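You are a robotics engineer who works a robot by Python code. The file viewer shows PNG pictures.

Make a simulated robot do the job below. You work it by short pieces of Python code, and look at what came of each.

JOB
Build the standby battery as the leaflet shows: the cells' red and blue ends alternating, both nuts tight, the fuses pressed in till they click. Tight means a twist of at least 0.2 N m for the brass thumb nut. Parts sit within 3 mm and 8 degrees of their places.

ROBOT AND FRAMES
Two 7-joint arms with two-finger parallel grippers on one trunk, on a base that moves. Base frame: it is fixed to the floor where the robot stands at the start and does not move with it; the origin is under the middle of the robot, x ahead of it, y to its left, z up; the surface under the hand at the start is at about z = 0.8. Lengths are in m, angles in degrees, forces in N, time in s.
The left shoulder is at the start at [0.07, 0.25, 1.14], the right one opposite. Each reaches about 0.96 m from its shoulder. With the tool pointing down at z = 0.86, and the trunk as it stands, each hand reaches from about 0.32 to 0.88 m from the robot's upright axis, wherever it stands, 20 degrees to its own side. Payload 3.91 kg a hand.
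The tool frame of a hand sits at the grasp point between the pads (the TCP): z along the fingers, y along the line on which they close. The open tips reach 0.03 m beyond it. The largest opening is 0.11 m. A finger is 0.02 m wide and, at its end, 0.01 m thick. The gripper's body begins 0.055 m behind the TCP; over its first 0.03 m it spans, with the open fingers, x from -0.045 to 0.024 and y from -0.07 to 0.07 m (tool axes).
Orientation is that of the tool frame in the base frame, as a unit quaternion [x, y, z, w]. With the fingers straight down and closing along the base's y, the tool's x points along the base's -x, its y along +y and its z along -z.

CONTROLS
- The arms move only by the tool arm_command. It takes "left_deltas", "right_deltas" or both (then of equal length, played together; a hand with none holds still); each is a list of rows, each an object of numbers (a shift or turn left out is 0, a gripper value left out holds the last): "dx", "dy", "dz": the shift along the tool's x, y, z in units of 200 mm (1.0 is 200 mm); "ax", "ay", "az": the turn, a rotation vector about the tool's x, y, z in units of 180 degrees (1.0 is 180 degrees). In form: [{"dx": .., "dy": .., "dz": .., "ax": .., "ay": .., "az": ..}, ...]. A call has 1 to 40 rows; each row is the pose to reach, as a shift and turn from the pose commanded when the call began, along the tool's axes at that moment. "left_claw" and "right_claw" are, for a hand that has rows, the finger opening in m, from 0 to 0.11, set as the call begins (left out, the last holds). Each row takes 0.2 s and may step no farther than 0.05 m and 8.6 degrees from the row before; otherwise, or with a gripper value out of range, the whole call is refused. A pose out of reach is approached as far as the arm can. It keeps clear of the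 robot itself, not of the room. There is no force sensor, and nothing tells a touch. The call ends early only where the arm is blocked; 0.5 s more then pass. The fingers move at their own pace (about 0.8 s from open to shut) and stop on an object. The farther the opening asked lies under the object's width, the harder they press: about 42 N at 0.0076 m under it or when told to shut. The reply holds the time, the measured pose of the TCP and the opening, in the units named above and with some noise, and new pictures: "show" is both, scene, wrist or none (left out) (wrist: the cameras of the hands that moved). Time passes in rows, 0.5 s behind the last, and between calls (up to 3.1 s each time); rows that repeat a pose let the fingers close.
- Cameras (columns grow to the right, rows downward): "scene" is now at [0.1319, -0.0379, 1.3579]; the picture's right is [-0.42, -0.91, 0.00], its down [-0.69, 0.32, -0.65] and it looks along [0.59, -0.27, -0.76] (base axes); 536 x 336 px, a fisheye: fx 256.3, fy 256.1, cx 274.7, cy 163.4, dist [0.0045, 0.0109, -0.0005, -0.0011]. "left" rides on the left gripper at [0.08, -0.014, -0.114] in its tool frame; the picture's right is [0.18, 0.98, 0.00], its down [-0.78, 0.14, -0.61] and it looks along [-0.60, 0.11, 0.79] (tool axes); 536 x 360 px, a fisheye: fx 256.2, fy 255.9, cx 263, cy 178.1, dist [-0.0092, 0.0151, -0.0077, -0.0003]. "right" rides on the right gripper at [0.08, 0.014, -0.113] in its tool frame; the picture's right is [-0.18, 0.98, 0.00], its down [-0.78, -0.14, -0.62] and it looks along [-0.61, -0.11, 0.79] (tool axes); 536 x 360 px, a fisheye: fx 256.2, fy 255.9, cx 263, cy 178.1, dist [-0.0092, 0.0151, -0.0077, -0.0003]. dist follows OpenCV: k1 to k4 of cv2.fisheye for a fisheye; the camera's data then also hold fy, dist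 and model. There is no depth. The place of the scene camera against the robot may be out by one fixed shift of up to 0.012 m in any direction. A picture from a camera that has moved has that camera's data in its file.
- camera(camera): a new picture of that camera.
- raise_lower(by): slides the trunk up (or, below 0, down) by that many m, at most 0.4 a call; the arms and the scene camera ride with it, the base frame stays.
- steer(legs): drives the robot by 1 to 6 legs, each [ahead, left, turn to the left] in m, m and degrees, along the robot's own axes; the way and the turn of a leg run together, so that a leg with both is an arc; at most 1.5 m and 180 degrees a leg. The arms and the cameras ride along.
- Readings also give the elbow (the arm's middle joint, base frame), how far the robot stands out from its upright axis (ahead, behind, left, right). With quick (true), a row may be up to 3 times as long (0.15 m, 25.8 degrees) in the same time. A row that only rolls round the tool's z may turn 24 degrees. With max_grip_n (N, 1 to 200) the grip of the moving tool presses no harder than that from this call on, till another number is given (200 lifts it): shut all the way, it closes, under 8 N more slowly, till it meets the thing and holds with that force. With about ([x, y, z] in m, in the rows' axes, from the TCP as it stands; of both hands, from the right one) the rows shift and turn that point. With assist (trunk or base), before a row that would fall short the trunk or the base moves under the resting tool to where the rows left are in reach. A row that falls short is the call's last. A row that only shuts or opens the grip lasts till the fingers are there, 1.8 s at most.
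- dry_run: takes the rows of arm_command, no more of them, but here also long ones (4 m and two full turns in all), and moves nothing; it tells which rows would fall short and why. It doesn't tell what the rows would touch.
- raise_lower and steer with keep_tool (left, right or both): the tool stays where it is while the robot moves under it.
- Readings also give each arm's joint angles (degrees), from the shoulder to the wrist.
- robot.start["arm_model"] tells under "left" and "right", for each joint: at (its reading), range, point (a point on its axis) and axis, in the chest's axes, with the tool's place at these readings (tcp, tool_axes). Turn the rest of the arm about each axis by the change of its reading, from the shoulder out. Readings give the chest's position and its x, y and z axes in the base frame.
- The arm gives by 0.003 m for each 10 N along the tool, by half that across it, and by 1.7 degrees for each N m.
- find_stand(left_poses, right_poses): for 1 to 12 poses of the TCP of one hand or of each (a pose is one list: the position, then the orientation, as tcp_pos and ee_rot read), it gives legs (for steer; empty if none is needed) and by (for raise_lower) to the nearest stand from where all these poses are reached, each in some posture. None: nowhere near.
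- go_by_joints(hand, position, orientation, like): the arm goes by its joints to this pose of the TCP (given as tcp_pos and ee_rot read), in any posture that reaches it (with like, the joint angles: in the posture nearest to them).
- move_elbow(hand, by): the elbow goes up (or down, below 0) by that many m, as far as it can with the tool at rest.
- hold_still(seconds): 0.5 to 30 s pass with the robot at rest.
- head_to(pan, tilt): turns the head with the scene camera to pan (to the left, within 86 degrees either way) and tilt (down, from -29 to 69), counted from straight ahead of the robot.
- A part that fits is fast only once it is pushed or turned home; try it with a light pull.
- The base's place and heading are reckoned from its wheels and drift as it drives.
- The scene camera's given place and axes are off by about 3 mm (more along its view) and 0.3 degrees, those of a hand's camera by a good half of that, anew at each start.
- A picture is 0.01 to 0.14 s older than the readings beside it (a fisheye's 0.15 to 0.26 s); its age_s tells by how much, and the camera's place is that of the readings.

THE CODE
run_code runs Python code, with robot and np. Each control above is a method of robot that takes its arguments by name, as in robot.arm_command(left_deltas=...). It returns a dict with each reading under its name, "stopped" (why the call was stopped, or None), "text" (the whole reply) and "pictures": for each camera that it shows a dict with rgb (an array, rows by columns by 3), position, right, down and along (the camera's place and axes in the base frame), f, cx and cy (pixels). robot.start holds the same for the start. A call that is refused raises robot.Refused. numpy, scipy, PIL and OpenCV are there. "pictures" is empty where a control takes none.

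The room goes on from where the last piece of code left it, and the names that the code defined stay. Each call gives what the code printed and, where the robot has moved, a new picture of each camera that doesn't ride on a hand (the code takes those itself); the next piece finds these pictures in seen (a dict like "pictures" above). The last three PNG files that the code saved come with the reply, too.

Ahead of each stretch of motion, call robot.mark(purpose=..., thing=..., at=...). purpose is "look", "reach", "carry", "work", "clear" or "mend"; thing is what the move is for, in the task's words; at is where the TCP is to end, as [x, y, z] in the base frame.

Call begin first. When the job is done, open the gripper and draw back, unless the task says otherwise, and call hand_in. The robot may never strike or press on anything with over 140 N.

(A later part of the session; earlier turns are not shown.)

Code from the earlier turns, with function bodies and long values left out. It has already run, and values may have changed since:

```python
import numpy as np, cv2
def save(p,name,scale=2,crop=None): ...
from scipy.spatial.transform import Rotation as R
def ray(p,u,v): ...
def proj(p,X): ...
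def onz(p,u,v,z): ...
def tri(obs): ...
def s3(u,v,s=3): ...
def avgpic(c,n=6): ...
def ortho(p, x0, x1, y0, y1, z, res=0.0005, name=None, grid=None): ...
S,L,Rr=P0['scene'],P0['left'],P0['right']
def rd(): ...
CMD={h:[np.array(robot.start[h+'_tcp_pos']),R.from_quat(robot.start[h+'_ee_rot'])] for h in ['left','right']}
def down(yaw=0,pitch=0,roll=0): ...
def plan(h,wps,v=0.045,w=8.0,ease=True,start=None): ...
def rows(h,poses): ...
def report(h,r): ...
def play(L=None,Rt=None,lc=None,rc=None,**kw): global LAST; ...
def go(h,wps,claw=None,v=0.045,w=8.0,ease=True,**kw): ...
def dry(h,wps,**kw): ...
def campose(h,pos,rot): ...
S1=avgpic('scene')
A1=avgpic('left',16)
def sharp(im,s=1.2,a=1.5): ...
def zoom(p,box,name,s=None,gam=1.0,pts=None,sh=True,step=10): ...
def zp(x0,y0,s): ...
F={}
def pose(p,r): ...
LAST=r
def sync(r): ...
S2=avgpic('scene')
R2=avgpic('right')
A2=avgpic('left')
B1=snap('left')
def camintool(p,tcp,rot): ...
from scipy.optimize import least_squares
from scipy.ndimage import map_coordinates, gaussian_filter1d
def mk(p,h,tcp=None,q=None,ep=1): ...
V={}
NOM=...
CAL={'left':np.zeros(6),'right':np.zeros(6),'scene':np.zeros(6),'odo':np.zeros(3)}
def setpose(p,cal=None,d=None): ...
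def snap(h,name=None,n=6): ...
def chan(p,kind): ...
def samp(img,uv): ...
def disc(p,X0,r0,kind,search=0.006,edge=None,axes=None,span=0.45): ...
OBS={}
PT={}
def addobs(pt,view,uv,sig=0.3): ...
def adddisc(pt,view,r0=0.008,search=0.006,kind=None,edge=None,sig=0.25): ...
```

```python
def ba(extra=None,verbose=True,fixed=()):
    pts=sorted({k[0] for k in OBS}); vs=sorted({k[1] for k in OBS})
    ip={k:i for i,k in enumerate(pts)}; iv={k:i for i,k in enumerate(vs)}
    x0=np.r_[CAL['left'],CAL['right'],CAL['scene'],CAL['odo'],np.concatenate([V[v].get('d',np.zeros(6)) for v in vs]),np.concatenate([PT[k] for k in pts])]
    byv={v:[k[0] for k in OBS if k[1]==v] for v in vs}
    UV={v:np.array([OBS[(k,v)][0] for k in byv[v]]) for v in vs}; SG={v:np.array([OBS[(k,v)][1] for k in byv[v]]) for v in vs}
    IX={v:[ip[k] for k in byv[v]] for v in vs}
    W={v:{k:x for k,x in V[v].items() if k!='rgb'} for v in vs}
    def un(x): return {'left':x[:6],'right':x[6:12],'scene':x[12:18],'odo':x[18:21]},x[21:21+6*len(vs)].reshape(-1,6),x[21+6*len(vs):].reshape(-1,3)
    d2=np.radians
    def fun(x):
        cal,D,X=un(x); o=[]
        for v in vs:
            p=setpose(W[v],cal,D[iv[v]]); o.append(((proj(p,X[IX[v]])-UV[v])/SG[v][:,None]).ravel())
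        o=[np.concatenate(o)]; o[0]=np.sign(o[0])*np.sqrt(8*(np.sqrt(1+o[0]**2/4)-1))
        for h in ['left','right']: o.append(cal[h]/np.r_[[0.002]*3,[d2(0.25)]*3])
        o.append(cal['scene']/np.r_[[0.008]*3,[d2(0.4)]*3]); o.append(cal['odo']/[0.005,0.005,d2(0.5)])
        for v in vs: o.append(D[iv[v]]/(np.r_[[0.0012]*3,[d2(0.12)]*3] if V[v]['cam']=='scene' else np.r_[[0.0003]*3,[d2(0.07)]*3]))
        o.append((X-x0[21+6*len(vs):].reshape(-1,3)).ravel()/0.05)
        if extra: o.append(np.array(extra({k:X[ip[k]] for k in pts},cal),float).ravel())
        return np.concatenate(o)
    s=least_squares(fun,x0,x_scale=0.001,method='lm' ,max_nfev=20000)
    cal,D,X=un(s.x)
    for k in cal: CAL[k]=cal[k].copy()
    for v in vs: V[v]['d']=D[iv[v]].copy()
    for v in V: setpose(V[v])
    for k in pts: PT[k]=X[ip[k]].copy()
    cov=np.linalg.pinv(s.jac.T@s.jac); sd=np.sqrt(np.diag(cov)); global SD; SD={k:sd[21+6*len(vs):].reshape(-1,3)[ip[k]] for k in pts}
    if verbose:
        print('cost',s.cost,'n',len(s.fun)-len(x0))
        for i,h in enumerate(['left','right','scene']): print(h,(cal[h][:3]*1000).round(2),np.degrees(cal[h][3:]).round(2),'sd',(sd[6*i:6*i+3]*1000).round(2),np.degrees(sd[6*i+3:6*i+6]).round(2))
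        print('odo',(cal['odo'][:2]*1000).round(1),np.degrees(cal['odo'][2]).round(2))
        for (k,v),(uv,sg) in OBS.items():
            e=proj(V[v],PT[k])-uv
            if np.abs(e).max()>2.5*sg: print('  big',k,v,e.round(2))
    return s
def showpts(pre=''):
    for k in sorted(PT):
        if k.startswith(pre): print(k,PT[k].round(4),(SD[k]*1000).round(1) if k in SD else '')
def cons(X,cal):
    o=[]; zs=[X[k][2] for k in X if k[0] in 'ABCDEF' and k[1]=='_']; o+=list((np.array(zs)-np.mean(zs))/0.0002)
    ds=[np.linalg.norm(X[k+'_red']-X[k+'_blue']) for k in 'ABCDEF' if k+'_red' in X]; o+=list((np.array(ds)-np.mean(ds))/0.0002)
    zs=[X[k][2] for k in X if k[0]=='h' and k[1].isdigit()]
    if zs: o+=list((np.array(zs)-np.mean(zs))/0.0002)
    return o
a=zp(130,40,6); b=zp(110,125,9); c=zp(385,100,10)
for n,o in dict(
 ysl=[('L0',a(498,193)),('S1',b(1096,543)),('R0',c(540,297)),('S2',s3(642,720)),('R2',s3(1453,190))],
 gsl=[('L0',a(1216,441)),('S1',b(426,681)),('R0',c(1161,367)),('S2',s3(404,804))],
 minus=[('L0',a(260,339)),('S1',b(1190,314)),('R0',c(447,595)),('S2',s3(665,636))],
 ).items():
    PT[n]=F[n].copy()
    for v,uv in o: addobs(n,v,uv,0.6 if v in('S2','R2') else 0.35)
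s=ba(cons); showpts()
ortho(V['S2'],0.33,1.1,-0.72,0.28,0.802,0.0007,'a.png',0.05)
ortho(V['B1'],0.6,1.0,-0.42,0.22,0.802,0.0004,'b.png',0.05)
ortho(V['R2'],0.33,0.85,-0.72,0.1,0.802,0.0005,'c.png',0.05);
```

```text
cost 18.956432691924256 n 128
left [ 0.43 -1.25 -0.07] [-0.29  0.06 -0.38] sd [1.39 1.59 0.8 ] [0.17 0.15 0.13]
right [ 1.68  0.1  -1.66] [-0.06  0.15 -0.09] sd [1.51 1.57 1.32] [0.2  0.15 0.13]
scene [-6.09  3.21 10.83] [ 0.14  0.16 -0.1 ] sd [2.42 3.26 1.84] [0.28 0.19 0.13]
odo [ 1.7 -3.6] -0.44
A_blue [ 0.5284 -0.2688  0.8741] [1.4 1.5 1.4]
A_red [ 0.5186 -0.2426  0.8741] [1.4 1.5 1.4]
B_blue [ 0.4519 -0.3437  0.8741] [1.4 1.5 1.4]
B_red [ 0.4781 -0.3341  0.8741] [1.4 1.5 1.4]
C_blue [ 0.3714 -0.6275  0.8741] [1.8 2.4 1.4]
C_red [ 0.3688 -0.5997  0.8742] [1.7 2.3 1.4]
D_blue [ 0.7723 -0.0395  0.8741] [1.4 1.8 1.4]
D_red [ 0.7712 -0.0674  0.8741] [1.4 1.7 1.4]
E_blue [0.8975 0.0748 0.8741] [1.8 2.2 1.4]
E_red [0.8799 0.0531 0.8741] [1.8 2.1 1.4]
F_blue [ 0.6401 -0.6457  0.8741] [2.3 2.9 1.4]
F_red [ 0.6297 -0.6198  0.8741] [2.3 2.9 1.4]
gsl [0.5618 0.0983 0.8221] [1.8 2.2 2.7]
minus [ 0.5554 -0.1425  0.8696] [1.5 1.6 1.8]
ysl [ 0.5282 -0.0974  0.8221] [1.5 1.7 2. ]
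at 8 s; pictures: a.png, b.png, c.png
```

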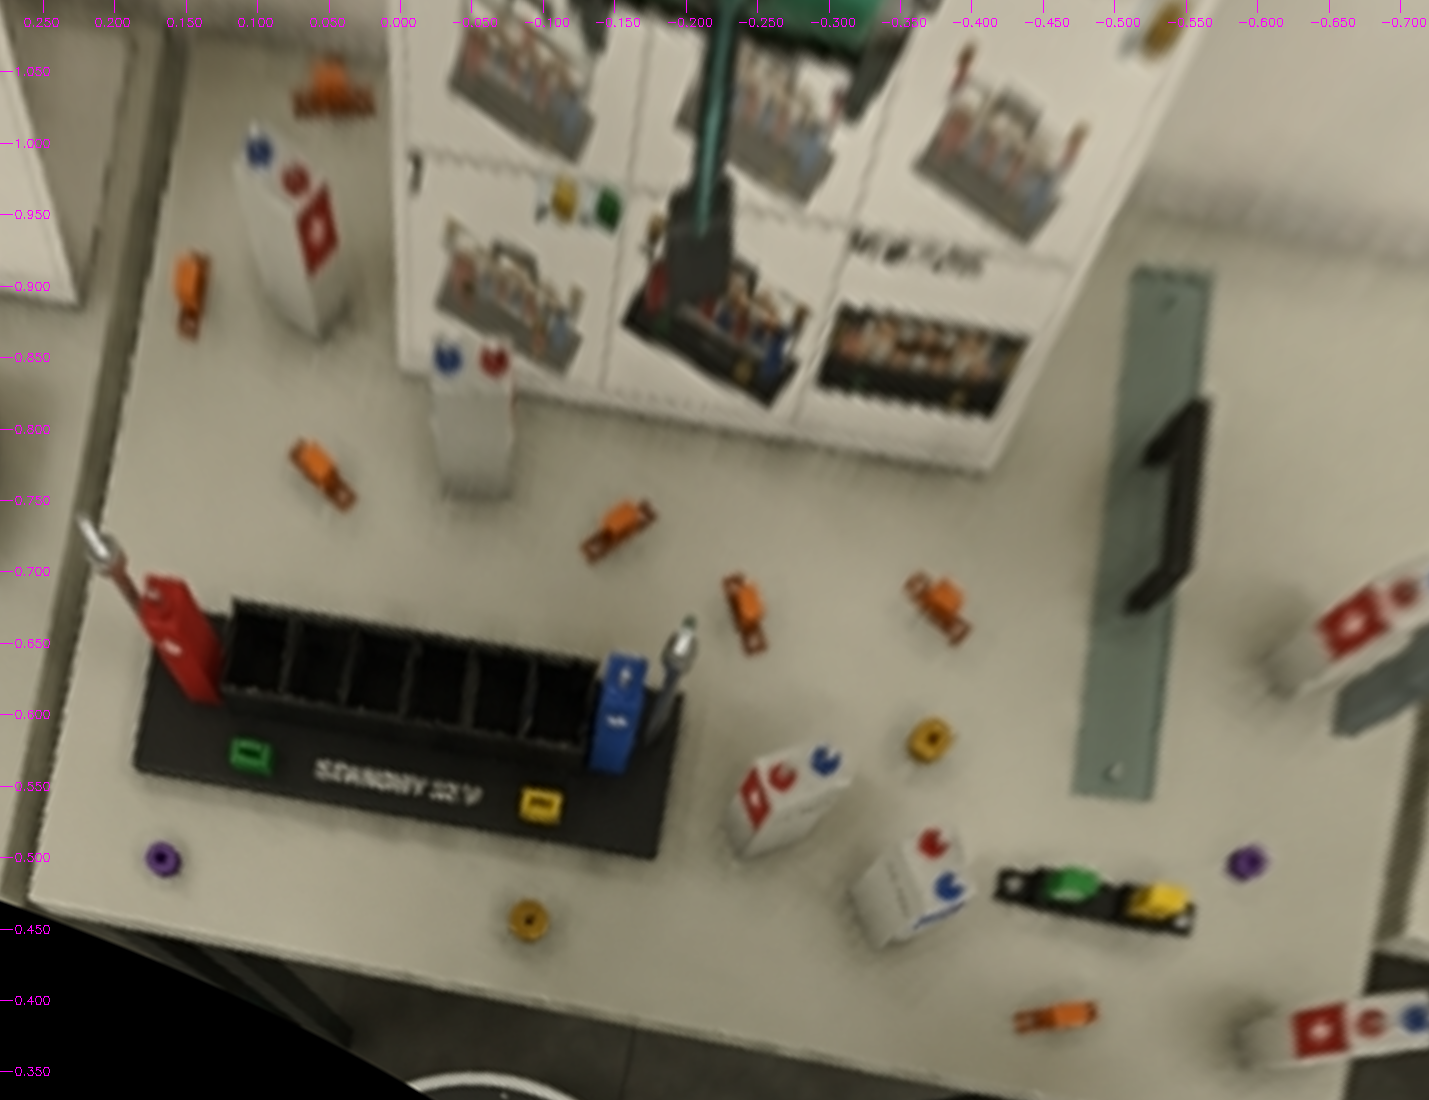

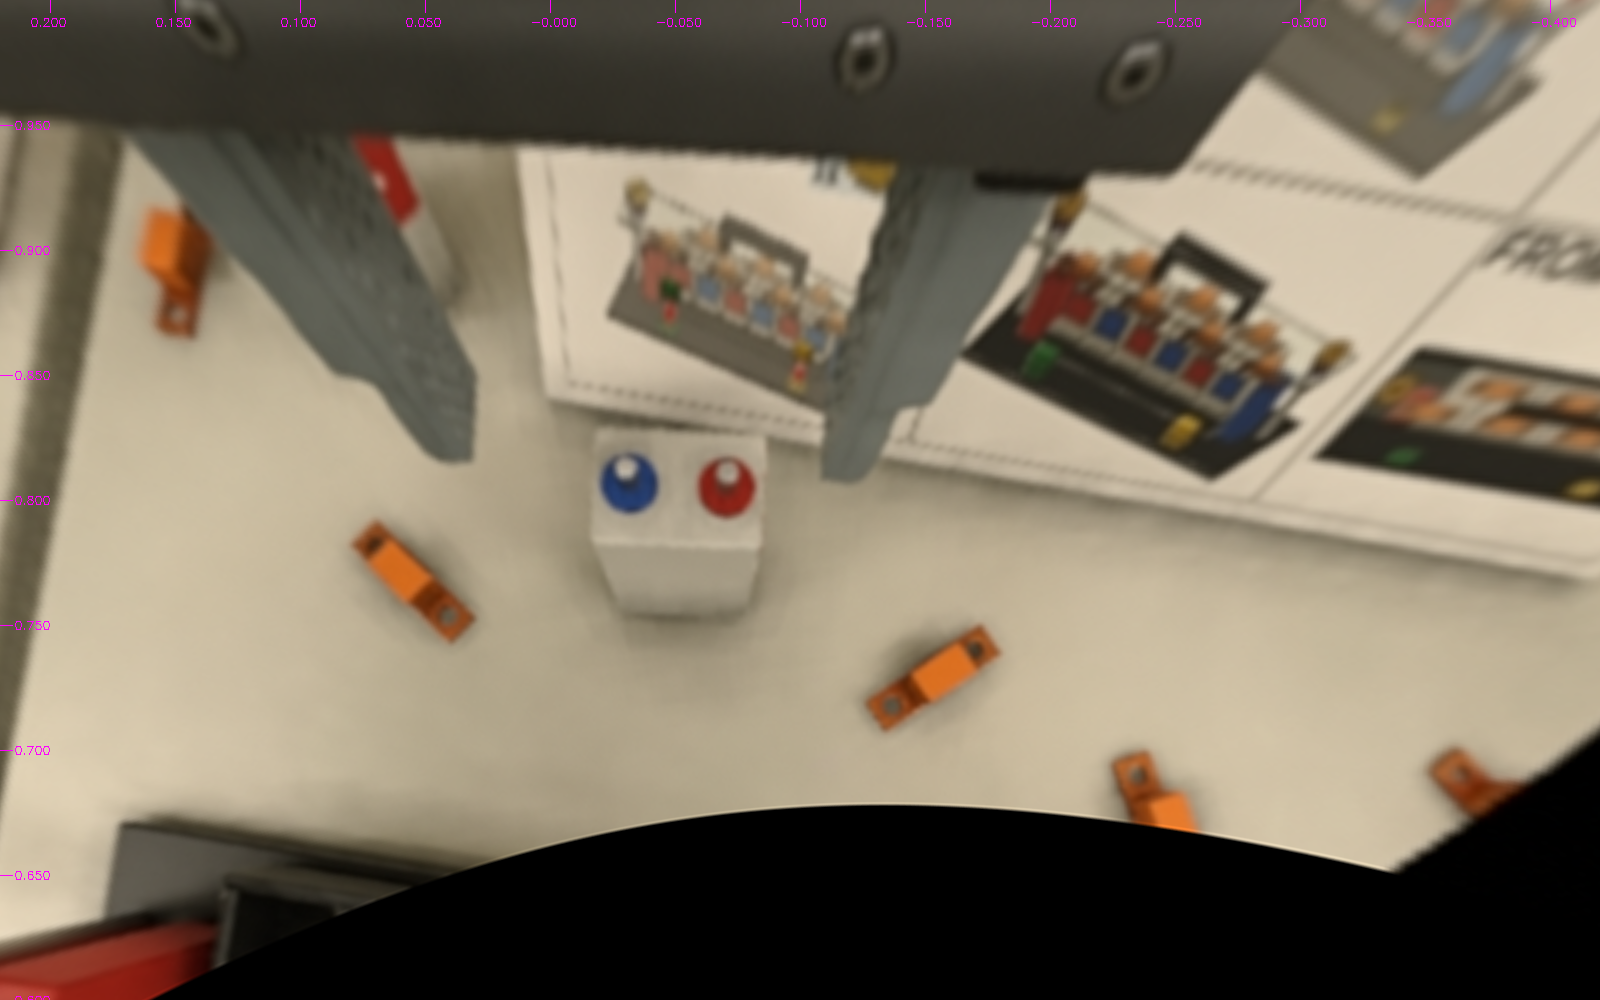

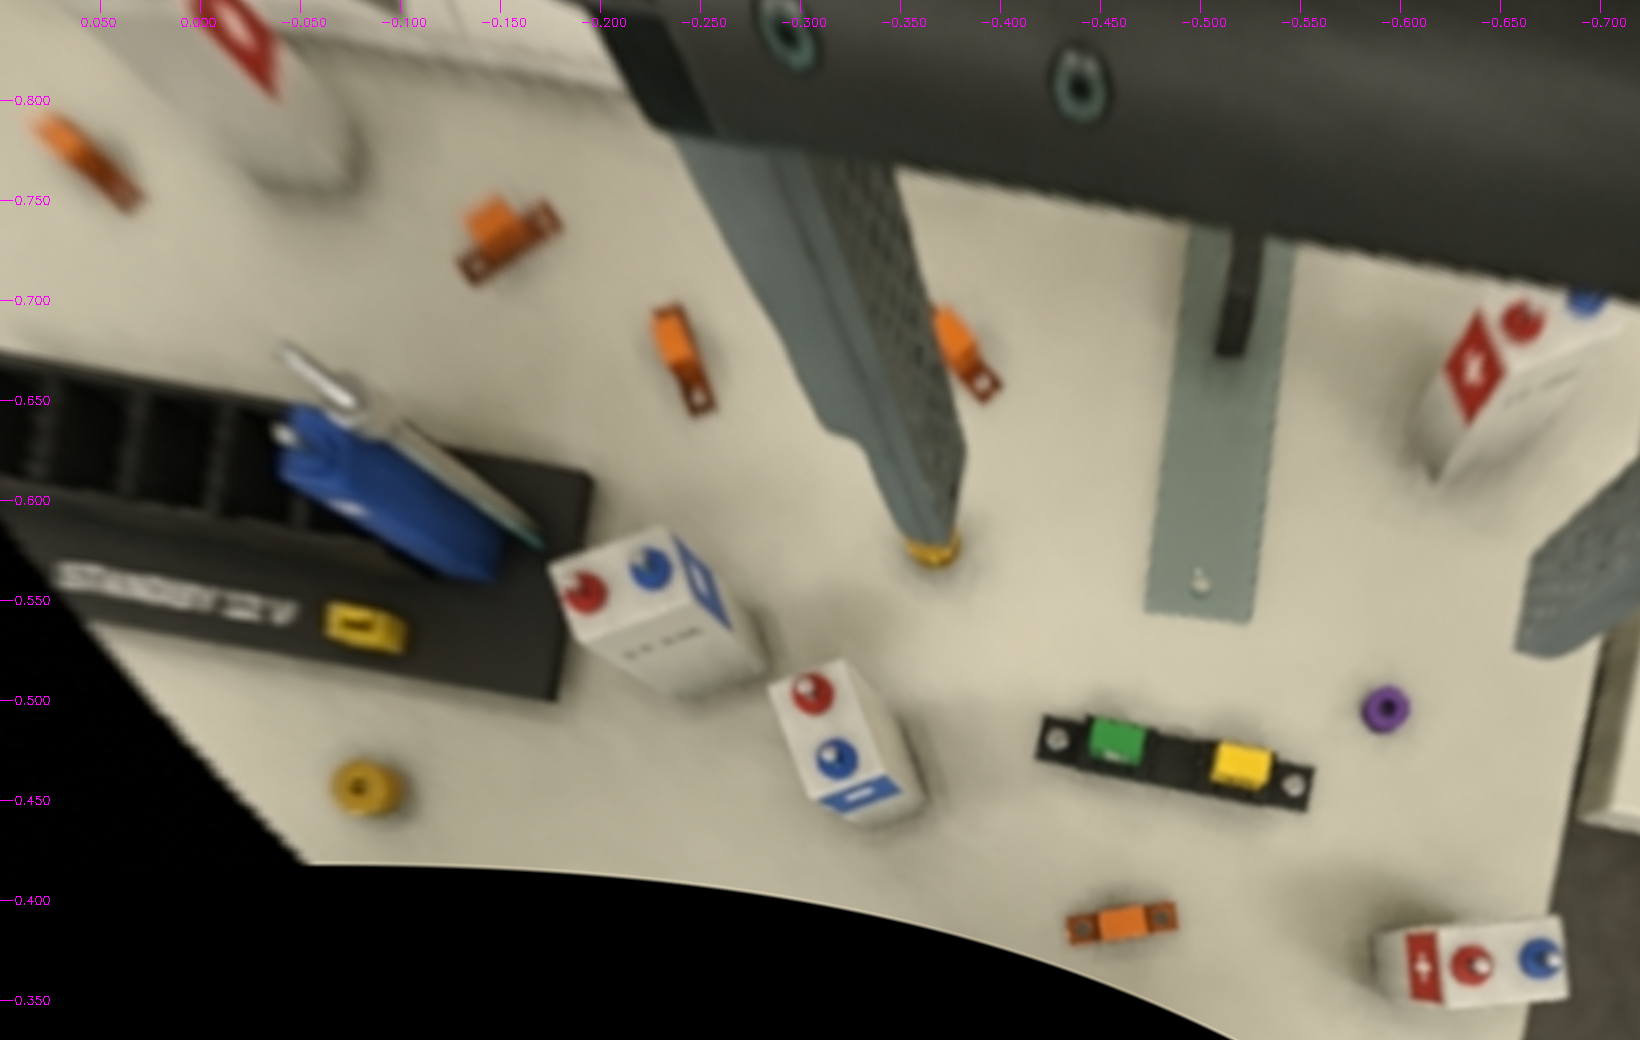

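```python
def resync(h):
    CMD[h]=[np.array(LAST[h+'_tcp_pos']),R.from_quat(LAST[h+'_ee_rot'])]
def grip(h,w,force=None,n=1):
    kw={} if force is None else dict(max_grip_n=force)
    ps=[tuple(CMD[h])]*n
    return play(L=ps,lc=w,**kw) if h=='left' else play(Rt=ps,rc=w,**kw)
def heading(a,b): d=np.array(b)-np.array(a); return np.degrees(np.arctan2(d[1],d[0]))
for n,xy,vs in [('h1a',(0.754,0.0408),['B1','L0','S2']),('h2a',(0.7176,-0.1364),['B1','L0','S2','R2']),('h3b',(0.6895,-0.235),['B1']),('h3a',(0.652,-0.249),['L0','R2','S2','R0']),
                ('h4a',(0.659,-0.391),['R2','S2']),('h5a',(0.386,-0.441),['R2','R0']),('h5b',(0.3915,-0.481),['R2','R0']),('h6a',(0.874,0.148),['B1','A1','A2'])]:
    PT[n]=np.array([*xy,0.802])
    for v in vs:
        p=V[v]; img=-chan(p,'orange')*0+chan(p,'orange')*-1
        old=chan
        X,rad,e=disc(dict(p,rgb=255-p['rgb']),PT[n],0.0038,'orange',0.004,'orange',span=0.55)
        print(n,v,X.round(4),round(rad*1000,2),round(e*1000,2))
        if v in ('B1','R2','R0','L0'): addobs(n,v,proj(p,X),0.35)
s=ba(cons); showpts()
c=(PT['D_red']+PT['D_blue'])/2; yaw=heading(PT['D_red'],PT['D_blue'])-90; print(c,yaw)
resync('left')
go('left',[((c[0],c[1],0.91),down(yaw)),((c[0],c[1],0.875),down(yaw),0.03)])
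B2=snap('left','B2'); save(B2,'a.png',3)
for k in ['D_red','D_blue']: adddisc(k,'B2')
```

```text
h1a B1 [0.7536 0.0408 0.802 ] 3.48 0.08
h1a L0 [0.7545 0.0416 0.802 ] 2.44 0.34
h1a S2 [0.7541 0.045  0.802 ] 4.5 0.22
h2a B1 [ 0.7177 -0.1366  0.802 ] 3.46 0.07
h2a L0 [ 0.7173 -0.1373  0.802 ] 3.26 0.27
h2a S2 [ 0.7225 -0.1368  0.802 ] 4.94 0.24
h2a R2 [ 0.725  -0.1379  0.802 ] 3.26 0.1
h3b B1 [ 0.6899 -0.2348  0.802 ] 3.36 0.11
h3a L0 [ 0.653  -0.2474  0.802 ] 3.17 0.2
h3a R2 [ 0.65   -0.2463  0.802 ] 4.98 0.14
h3a S2 [ 0.6465 -0.2176  0.802 ] 24.86 0.08
h3a R0 [ 0.6501 -0.2453  0.802 ] 5.39 0.16
h4a R2 [ 0.6589 -0.3905  0.802 ] 3.03 0.27
h4a S2 [ 0.6619 -0.3862  0.802 ] 1.7 0.03
h5a R2 [ 0.3854 -0.4412  0.802 ] 3.24 0.08
h5a R0 [ 0.3849 -0.4408  0.802 ] 3.29 0.1
h5b R2 [ 0.3912 -0.4805  0.802 ] 3.16 0.15
h5b R0 [ 0.3908 -0.4795  0.802 ] 3.68 0.32
h6a B1 [0.8747 0.1495 0.802 ] 3.12 0.16
h6a A1 [0.8736 0.1474 0.802 ] 2.68 0.08
h6a A2 [0.8739 0.1476 0.802 ] 2.76 0.1
cost 37.956981907349395 n 166
left [ 0.2  -1.57  0.1 ] [-0.15  0.15 -0.35] sd [1.25 1.57 0.77] [0.14 0.13 0.11]
right [ 1.86  0.33 -1.51] [ 0.02  0.13 -0.16] sd [1.45 1.55 1.32] [0.18 0.14 0.13]
scene [-5.93  5.23 10.69] [ 0.25  0.17 -0.11] sd [2.26 3.13 1.78] [0.27 0.18 0.12]
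odo [ 1.7 -3.6] -0.47
  big h2a R2 [ 0.27 -2.48]
A_blue [ 0.5276 -0.2685  0.8736] [1.4 1.4 1.2]
A_red [ 0.5178 -0.2423  0.8736] [1.4 1.4 1.2]
B_blue [ 0.4511 -0.3435  0.8737] [1.4 1.5 1.2]
B_red [ 0.4773 -0.3338  0.8737] [1.4 1.5 1.2]
C_blue [ 0.3708 -0.6276  0.8736] [1.7 2.3 1.2]
C_red [ 0.3682 -0.5998  0.8737] [1.7 2.2 1.2]
D_blue [ 0.7721 -0.0394  0.8737] [1.3 1.7 1.2]
D_red [ 0.771  -0.0674  0.8737] [1.4 1.6 1.2]
E_blue [0.8971 0.0749 0.8737] [1.8 2.1 1.2]
E_red [0.8795 0.0532 0.8736] [1.8 2.  1.2]
F_blue [ 0.6398 -0.6463  0.8736] [2.3 2.9 1.2]
F_red [ 0.6294 -0.6204  0.8737] [2.3 2.8 1.2]
gsl [0.561  0.0986 0.8211] [1.7 2.  2.4]
h1a [0.7534 0.0414 0.8007] [1.4 1.9 1.6]
h2a [ 0.7176 -0.1371  0.8007] [1.4 1.6 1.6]
h3a [ 0.6502 -0.2456  0.8007] [1.6 1.6 1.6]
h3b [ 0.6897 -0.2355  0.8007] [1.5 1.7 1.6]
h4a [ 0.6585 -0.39    0.8007] [2.  1.7 1.6]
h5a [ 0.3845 -0.441   0.8007] [1.6 1.7 1.6]
h5b [ 0.3903 -0.4801  0.8007] [1.6 1.8 1.6]
h6a [0.8748 0.1503 0.8007] [1.7 2.6 1.6]
minus [ 0.5546 -0.1424  0.869 ] [1.4 1.5 1.6]
ysl [ 0.5273 -0.0973  0.8215] [1.4 1.6 1.8]
[ 0.77151197 -0.05344479  0.87367898] -2.241583809728695
left t 9.5 pos [ 0.7717 -0.0548  0.8757] err mm [ 0.2 -1.4  0.7] rot err [0.23 0.22 0.06] w 0.075 J [85.0, 24.8, -93.4, 87.3, -94.2, 84.4, -108.9] 
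D_red B2 [ 0.7679 -0.0679  0.8737] r 8.27 e 0.15
D_blue B2 [ 0.769  -0.0407  0.8737] r 8.32 e 0.16
at 10 s; pictures: scene, a.png
```

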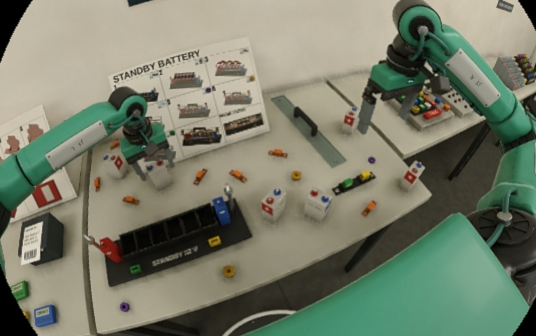

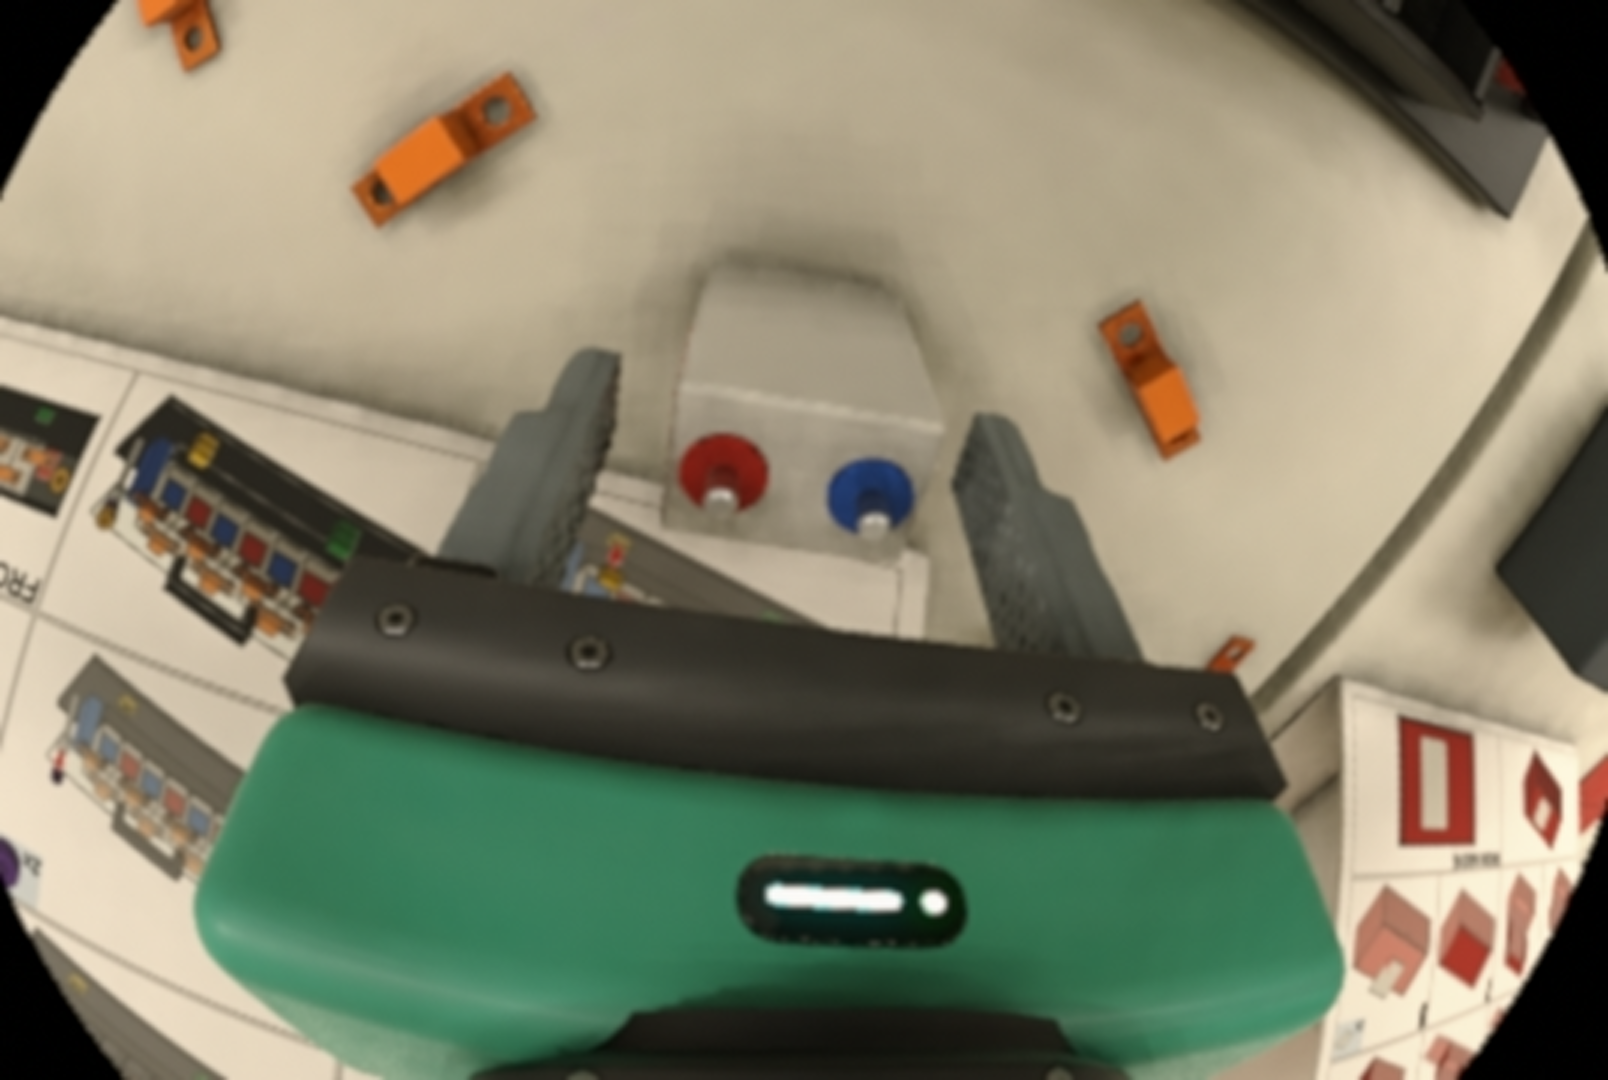

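```python
print(B2['given'][0],B2['position'].round(4),B2['age_s'])
B2b=snap('left'); print(B2b['given'][0],B2b['age_s'])
for k in ['D_red','D_blue']:
    print(disc(B2b,PT[k],0.008,k[2:],0.006,{'red':'notg','blue':'notr'}[k[2:]]))
print(seen['scene']['position'],robot.camera(camera='left')['text'])
del OBS[('h2a','R2')]; del OBS[('h3a','R2')]; del OBS[('h3a','R0')]
for n in ['h1a','h2a','h3b']:
    X,rad,e=disc(dict(B2,rgb=255-B2['rgb']),PT[n],0.0036,'orange',0.005,'orange',span=0.55); print(n,X.round(4),rad,e); addobs(n,'B2',proj(B2,X),0.35)
s=ba(cons); showpts('D'); showpts('h1'); print(V['B2']['d'],V['B1']['d'])
```

```text
[ 0.6912 -0.066   0.9885] [ 0.691  -0.0676  0.9896] 0.188
[ 0.6912 -0.066   0.9885] 0.188
(array([ 0.76788898, -0.06793751,  0.87367328]), np.float64(0.008255150738069318), np.float64(0.00014479593541408958))
(array([ 0.76902855, -0.04066672,  0.87368468]), np.float64(0.008340578264897636), np.float64(0.00016976535051128026))
[ 0.2627 -0.0813  1.3577] taken
h1a [0.7517 0.0384 0.8007] 0.0035544203481615837 8.917936787289165e-05
h2a [ 0.7163 -0.1358  0.8007] 0.0035966147092713614 6.015794005620164e-05
h3b [ 0.6892 -0.2324  0.8007] 0.0032868091570824602 7.990366986604814e-05
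cost 43.16221382218579 n 170
left [ 0.07  0.08 -0.91] [ 0.15  0.23 -0.56] sd [1.26 1.53 0.73] [0.13 0.12 0.1 ]
right [ 2.71 -1.54 -1.93] [ 0.01  0.22 -0.3 ] sd [1.48 1.53 1.3 ] [0.2  0.15 0.12]
scene [-5.52  4.63  8.48] [ 0.09  0.16 -0.28] sd [2.28 3.15 1.75] [0.27 0.18 0.12]
odo [ 1.1 -3.8] -0.52
D_blue [ 0.7713 -0.0377  0.8721] [1.3 1.6 1.2]
D_red [ 0.7703 -0.0658  0.8721] [1.3 1.6 1.1]
h1a [0.753  0.0441 0.796 ] [1.3 1.8 1.5]
[ 0.00055289  0.00040749  0.00092577 -0.00029384  0.00057027 -0.00021006] [-3.85586073e-04  1.90043900e-04 -5.57187511e-04  6.77815827e-04
 -1.08451782e-04  7.04279943e-05]
at 10 s; pictures: none, as the robot has not moved
```

```python
grip('left',0.0,force=30)
B3=snap('left','B3'); save(B3,'a.png',3)
for n in ['h1a','h2a','h3b']:
    X,rad,e=disc(dict(B3,rgb=255-B3['rgb']),PT[n],0.0036,'orange',0.005,'orange',span=0.55); print(n,X.round(4),PT[n].round(4),rad,e, proj(B3,X)-OBS[(n,'B2')][0]); addobs(n,'B3',proj(B3,X),0.35)
def intool(p,X):
    d=p.get('d',np.zeros(6)); return (R.from_rotvec(d[3:])*p['rot']).inv().apply(np.array(X)-p['tcp']-d[:3])
for k in ['D_red','D_blue']:
    X,rad,e=disc(B3,PT[k],0.008,k[2:],0.006,{'red':'notg','blue':'notr'}[k[2:]]); print(X.round(4),rad,(intool(B3,X)*1000).round(2))
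```

```text
left t 11.2 pos [ 0.7718 -0.0543  0.8752] err mm [ 0.3 -0.9  0.2] rot err [0.   0.11 0.18] w 0.0499 J [84.9, 24.9, -93.5, 87.6, -94.5, 84.2, -108.8] 
h1a [0.7539 0.0459 0.796 ] [0.753  0.0441 0.796 ] 0.003565980262722653 8.821052795955978e-05 [2.54441418 2.83550078]
h2a [ 0.718  -0.1378  0.796 ] [ 0.7171 -0.1366  0.796 ] 0.0038478292661375786 5.761932316266749e-05 [-1.88512982  1.31179185]
h3b [ 0.6901 -0.2406  0.796 ] [ 0.6892 -0.2372  0.796 ] 0.003476726311770625 7.629443416525905e-05 [-3.25989086  1.24465197]
[ 0.7726 -0.0664  0.8721] 0.008772575451752722 [ -1.28 -12.02   3.13]
[ 0.7736 -0.0375  0.8721] 0.008754086394118609 [-1.19 16.81  3.12]
at 11 s; pictures: scene, a.png
```

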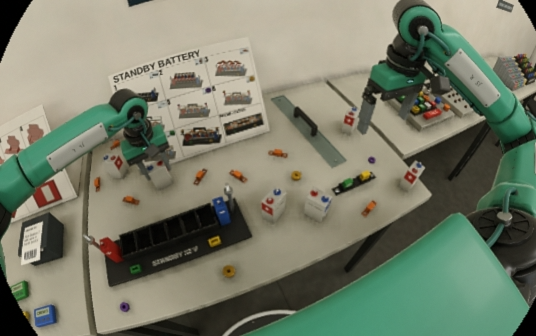

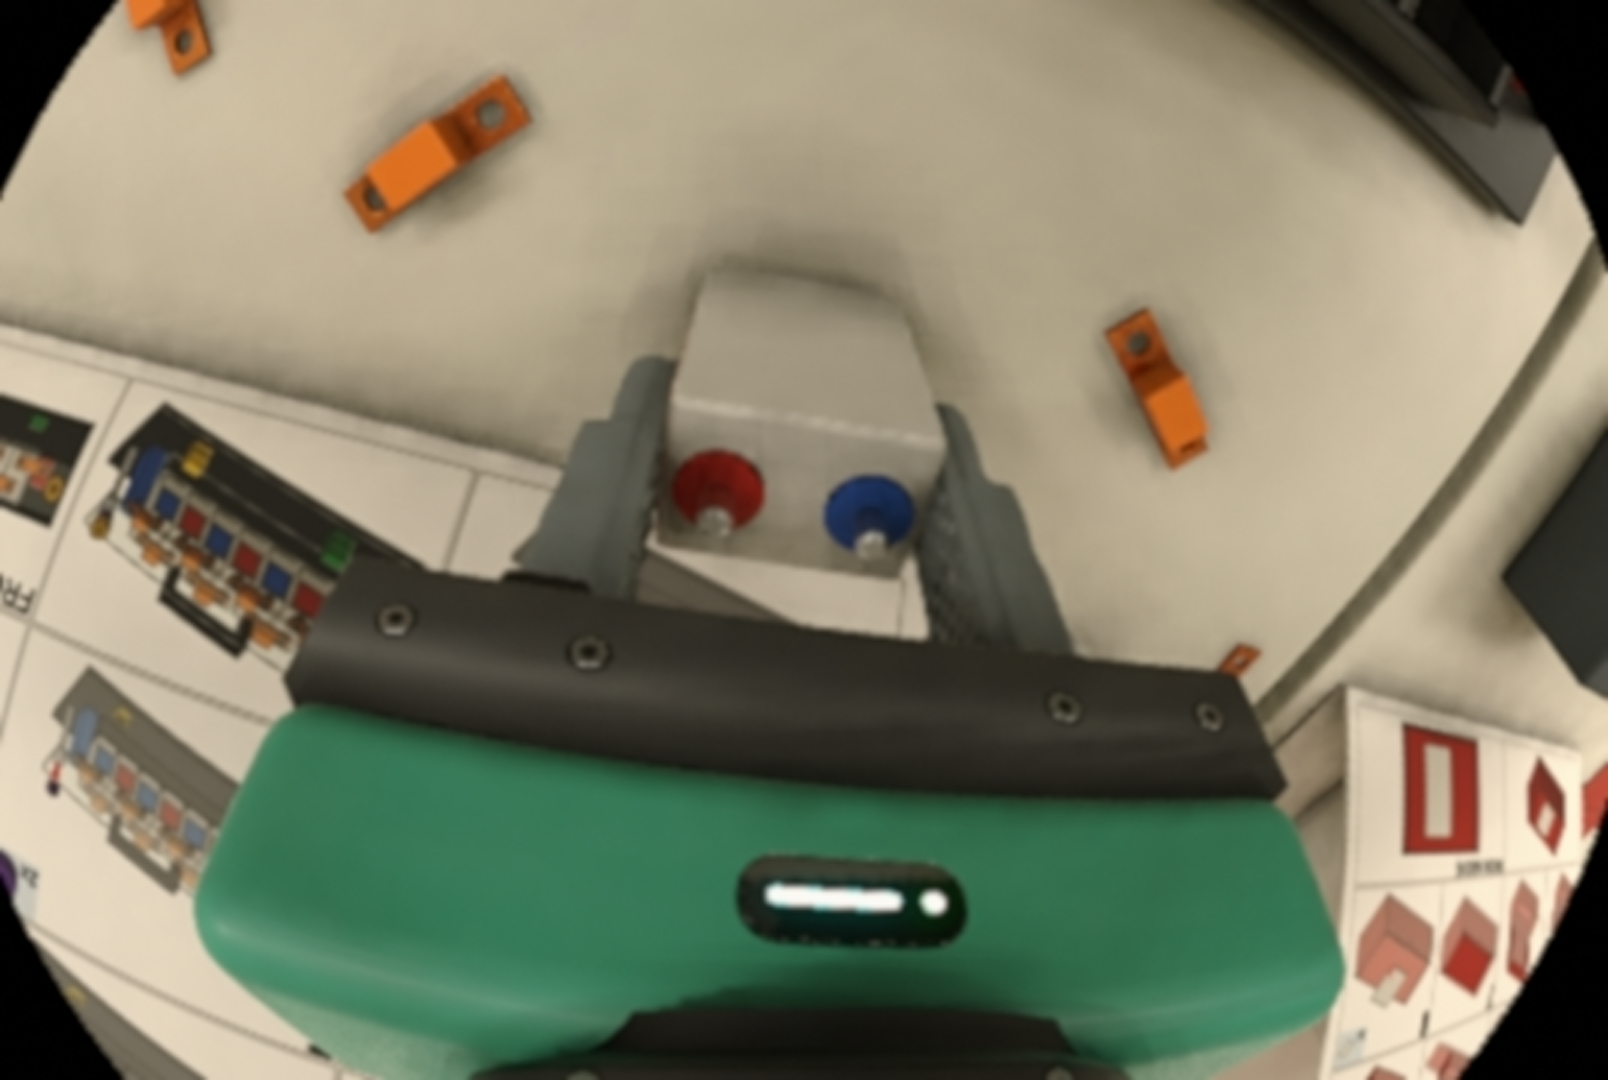

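```python
for k in [k for k in OBS if k[1]=='B2']: del OBS[k]
V['A1']['loose']=10; V['B1']['loose']=8
INHAND=[]   # (view, pointA, pointB): midpoint lies on the tool's y=0 plane
def ba(extra=None,verbose=True):
    from scipy.sparse import lil_matrix
    pts=sorted({k[0] for k in OBS}); vs=sorted({k[1] for k in OBS})
    ip={k:i for i,k in enumerate(pts)}; iv={k:i for i,k in enumerate(vs)}
    x0=np.r_[CAL['left'],CAL['right'],CAL['scene'],CAL['odo'],np.concatenate([V[v].get('d',np.zeros(6)) for v in vs]),np.concatenate([PT[k] for k in pts])]
    byv={v:[k[0] for k in OBS if k[1]==v] for v in vs}
    UV={v:np.array([OBS[(k,v)][0] for k in byv[v]]) for v in vs}; SG={v:np.array([OBS[(k,v)][1] for k in byv[v]]) for v in vs}
    IX={v:[ip[k] for k in byv[v]] for v in vs}
    W={v:{k:x for k,x in V[v].items() if k!='rgb'} for v in vs}
    n0=21+6*len(vs)
    def un(x): return {'left':x[:6],'right':x[6:12],'scene':x[12:18],'odo':x[18:21]},x[21:n0].reshape(-1,6),x[n0:].reshape(-1,3)
    d2=np.radians
    PS=np.concatenate([np.r_[[0.002]*3,[d2(0.25)]*3]]*2+[np.r_[[0.008]*3,[d2(0.4)]*3],[0.005,0.005,d2(0.5)]]+[(np.r_[[0.0012]*3,[d2(0.12)]*3] if V[v]['cam']=='scene' else np.r_[[0.0003]*3,[d2(0.08)]*3])*V[v].get('loose',1) for v in vs]+[np.full(3*len(pts),0.05)])
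    PM=np.r_[np.zeros(n0),x0[n0:]]
    def vres(v,cal,d,X): return ((proj(setpose(W[v],cal,d),X)-UV[v])/SG[v][:,None])
    def ex(x):
        cal,D,X=un(x); XX={k:X[ip[k]] for k in pts}; o=list(extra(XX,cal)) if extra else []
        for v,a,b in INHAND:
            if v in iv and a in ip:
                d=D[iv[v]]; o.append((R.from_rotvec(d[3:])*W[v]['rot']).inv().apply((XX[a]+XX[b])/2-W[v]['tcp']-d[:3])[1]/0.0003)
        return np.array(o,float)
    x=x0.copy(); h_=1e-6; off={'left':0,'right':6,'scene':12}
    for it in range(6):
        cal,D,X=un(x); Js=[]; rs=[]
        for v in vs:
            i=iv[v]; r0=vres(v,cal,D[i],X[IX[v]]); J=np.zeros((r0.size,len(x))); h=W[v]['cam']
            for j in range(6):
                d=D[i].copy(); d[j]+=h_; J[:,21+6*i+j]=((vres(v,cal,d,X[IX[v]])-r0)/h_).ravel()
                c=dict(cal); c[h]=cal[h].copy(); c[h][j]+=h_; J[:,off[h]+j]=((vres(v,c,D[i],X[IX[v]])-r0)/h_).ravel()
            for j in range(3):
                if W[v]['ep']==0:
                    c=dict(cal); c['odo']=cal['odo'].copy(); c['odo'][j]+=h_; J[:,18+j]=((vres(v,c,D[i],X[IX[v]])-r0)/h_).ravel()
                Y=X[IX[v]].copy(); Y[:,j]+=h_; g=(vres(v,cal,D[i],Y)-r0)/h_
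                for m,q in enumerate(IX[v]): J[2*m:2*m+2,n0+3*q+j]=g[m]
            w=1/np.sqrt(np.sqrt(1+r0.ravel()**2/4)); Js.append(J*w[:,None]); rs.append(r0.ravel()*w)
        e0=ex(x)
        if len(e0):
            J=np.zeros((len(e0),len(x)))
            for j in list(range(n0,len(x)))+[21+6*iv[v]+k for v,_,_ in INHAND if v in iv for k in range(6)]:
                y=x.copy(); y[j]+=h_; J[:,j]=(ex(y)-e0)/h_
            Js.append(J); rs.append(e0)
        J=np.vstack(Js); r=np.concatenate(rs)
        H=J.T@J+np.diag(1/PS**2); g=J.T@r+(x-PM)/PS**2; dx=np.linalg.solve(H,g); x=x-dx
        if np.abs(dx).max()<2e-5: break
    cal,D,X=un(x)
    for k in cal: CAL[k]=cal[k].copy()
    for v in vs: V[v]['d']=D[iv[v]].copy()
    for v in V: setpose(V[v])
    for k in pts: PT[k]=X[ip[k]].copy()
    sd=np.sqrt(np.diag(np.linalg.inv(H))); global SD; SD={k:sd[n0:].reshape(-1,3)[ip[k]] for k in pts}
    if verbose:
        print('chi2 %.1f'%(r@r+(((x-PM)/PS)**2).sum()),'dof',len(r)-3*len(pts))
        for i,h in enumerate(['left','right','scene']): print(h,(cal[h][:3]*1000).round(2),np.degrees(cal[h][3:]).round(2),'sd',(sd[6*i:6*i+3]*1000).round(2),np.degrees(sd[6*i+3:6*i+6]).round(2))
        for (k,v),(uv,sg) in OBS.items():
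            e=proj(V[v],PT[k])-uv
            if np.abs(e).max()>2.5*sg: print('  big',k,v,e.round(2))
for c in ['red','blue']:
    PT['D_'+c+'_h']=PT['D_'+c].copy(); adddisc('D_'+c+'_h','B3')
INHAND.append(('B3','D_red_h','D_blue_h'))
def cons(X,cal):
    o=[]; zs=[X[k][2] for k in X if k[0] in 'ABCDEF' and k[1]=='_']; o+=list((np.array(zs)-np.mean(zs))/0.0002)
    ds=[np.linalg.norm(X[k]-X[k.replace('red','blue')]) for k in X if '_red' in k and k.replace('red','blue') in X]; o+=list((np.array(ds)-np.mean(ds))/0.00015)
    zs=[X[k][2] for k in X if k[0]=='h' and k[1].isdigit()]
    if zs: o+=list((np.array(zs)-np.mean(zs))/0.0002)
    return o
ba(cons); showpts('D'); showpts('h1'); print(np.linalg.norm(PT['D_red_h']-PT['D_blue_h']))
for v in ['A1','B1','B3','A2','R2']: print(v,(V[v]['d'][:3]*1000).round(1),np.degrees(V[v]['d'][3:]).round(2))
for c in ['red','blue']: print((intool(B3,PT['D_'+c+'_h'])*1000).round(2))
```

```text
D_red_h B3 [ 0.7726 -0.0664  0.8721] r 8.77 e 0.12
D_blue_h B3 [ 0.7736 -0.0375  0.8721] r 8.75 e 0.11
chi2 35.3 dof 99
left [-0.33 -1.69  0.44] [-0.08  0.1  -0.31] sd [1.32 0.46 0.94] [0.15 0.14 0.13]
right [ 1.56  0.73 -1.29] [-0.01  0.13 -0.11] sd [1.55 1.56 1.36] [0.2  0.15 0.14]
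scene [-6.26  4.19 11.4 ] [ 0.18  0.17 -0.11] sd [2.24 3.23 1.83] [0.28 0.19 0.13]
D_blue [ 0.7724 -0.0394  0.8739] [1.6 0.7 1.4]
D_blue_h [ 0.7724 -0.0403  0.8739] [1.5 0.4 1.3]
D_red [ 0.7713 -0.0674  0.8739] [1.6 0.6 1.3]
D_red_h [ 0.7714 -0.0683  0.8739] [1.5 0.4 1.4]
h1a [0.754  0.0411 0.8   ] [1.5 0.9 1.7]
0.028024584861885905
A1 [-0.8  0.8 -0.3] [ 0.12 -0.03  0.27]
B1 [0.  1.  0.5] [-0.25 -0.09  0.1 ]
B3 [-0.  -0.  -0.1] [-0.   -0.   -0.01]
A2 [-0.  -0.1 -0. ] [-0.01 -0.01 -0.01]
R2 [ 0.   0.2 -0.1] [0.01 0.   0.07]
[ -0.08 -14.     1.21]
[-0.13 14.03  1.19]
at 11 s; pictures: none, as the robot has not moved
```

```python
TR=dict(o=np.array([0.604,-0.008]),phi=-10.0)
def T(n,u,z):
    c,s=np.cos(np.radians(TR['phi'])),np.sin(np.radians(TR['phi']))
    n,u,z=np.broadcast_arrays(n,u,z)
    return np.stack([TR['o'][0]+c*n-s*u,TR['o'][1]+s*n+c*u,z*1.0],-1)
def toT(X):
    c,s=np.cos(np.radians(TR['phi'])),np.sin(np.radians(TR['phi'])); d=np.array(X)[:2]-TR['o']
    return np.array([c*d[0]+s*d[1],-s*d[0]+c*d[1],X[2]])
def go(h,wps,claw=None,v=0.045,w=8.0,ease=True,tail=0,**kw):
    ps=plan(h,wps,v,w,ease=ease); ps=ps+[ps[-1]]*tail
    return play(L=ps,lc=claw,**kw) if h=='left' else play(Rt=ps,rc=claw,**kw)
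robot.mark(purpose='carry',thing='cell',at=T(0,0.06,0.881).tolist())
p0,r0=CMD['left']
go('left',[(p0+[0,0,0.03],r0,0.03),(p0+[-0.03,0.02,0.065],down(12)),(T(0,0.06,0.935),down(80))],tail=2)
B4=snap('left','B4'); 
zoom(B4,(60,0,480,230),'a.png',gam=0.6)
S3=snap('scene','S3'); save(S3,'b.png',3)
```

```text
left t 14.5 pos [0.6137 0.0513 0.9356] err mm [-0.7  0.2  0.6] rot err [-0.06  0.25  0.02] w 0.0499 J [88.8, 44.8, -91.2, 124.7, -91.8, 88.7, -9.7] 
a.png origin 60 0 scale 3
at 15 s; pictures: scene, a.png, b.png
```

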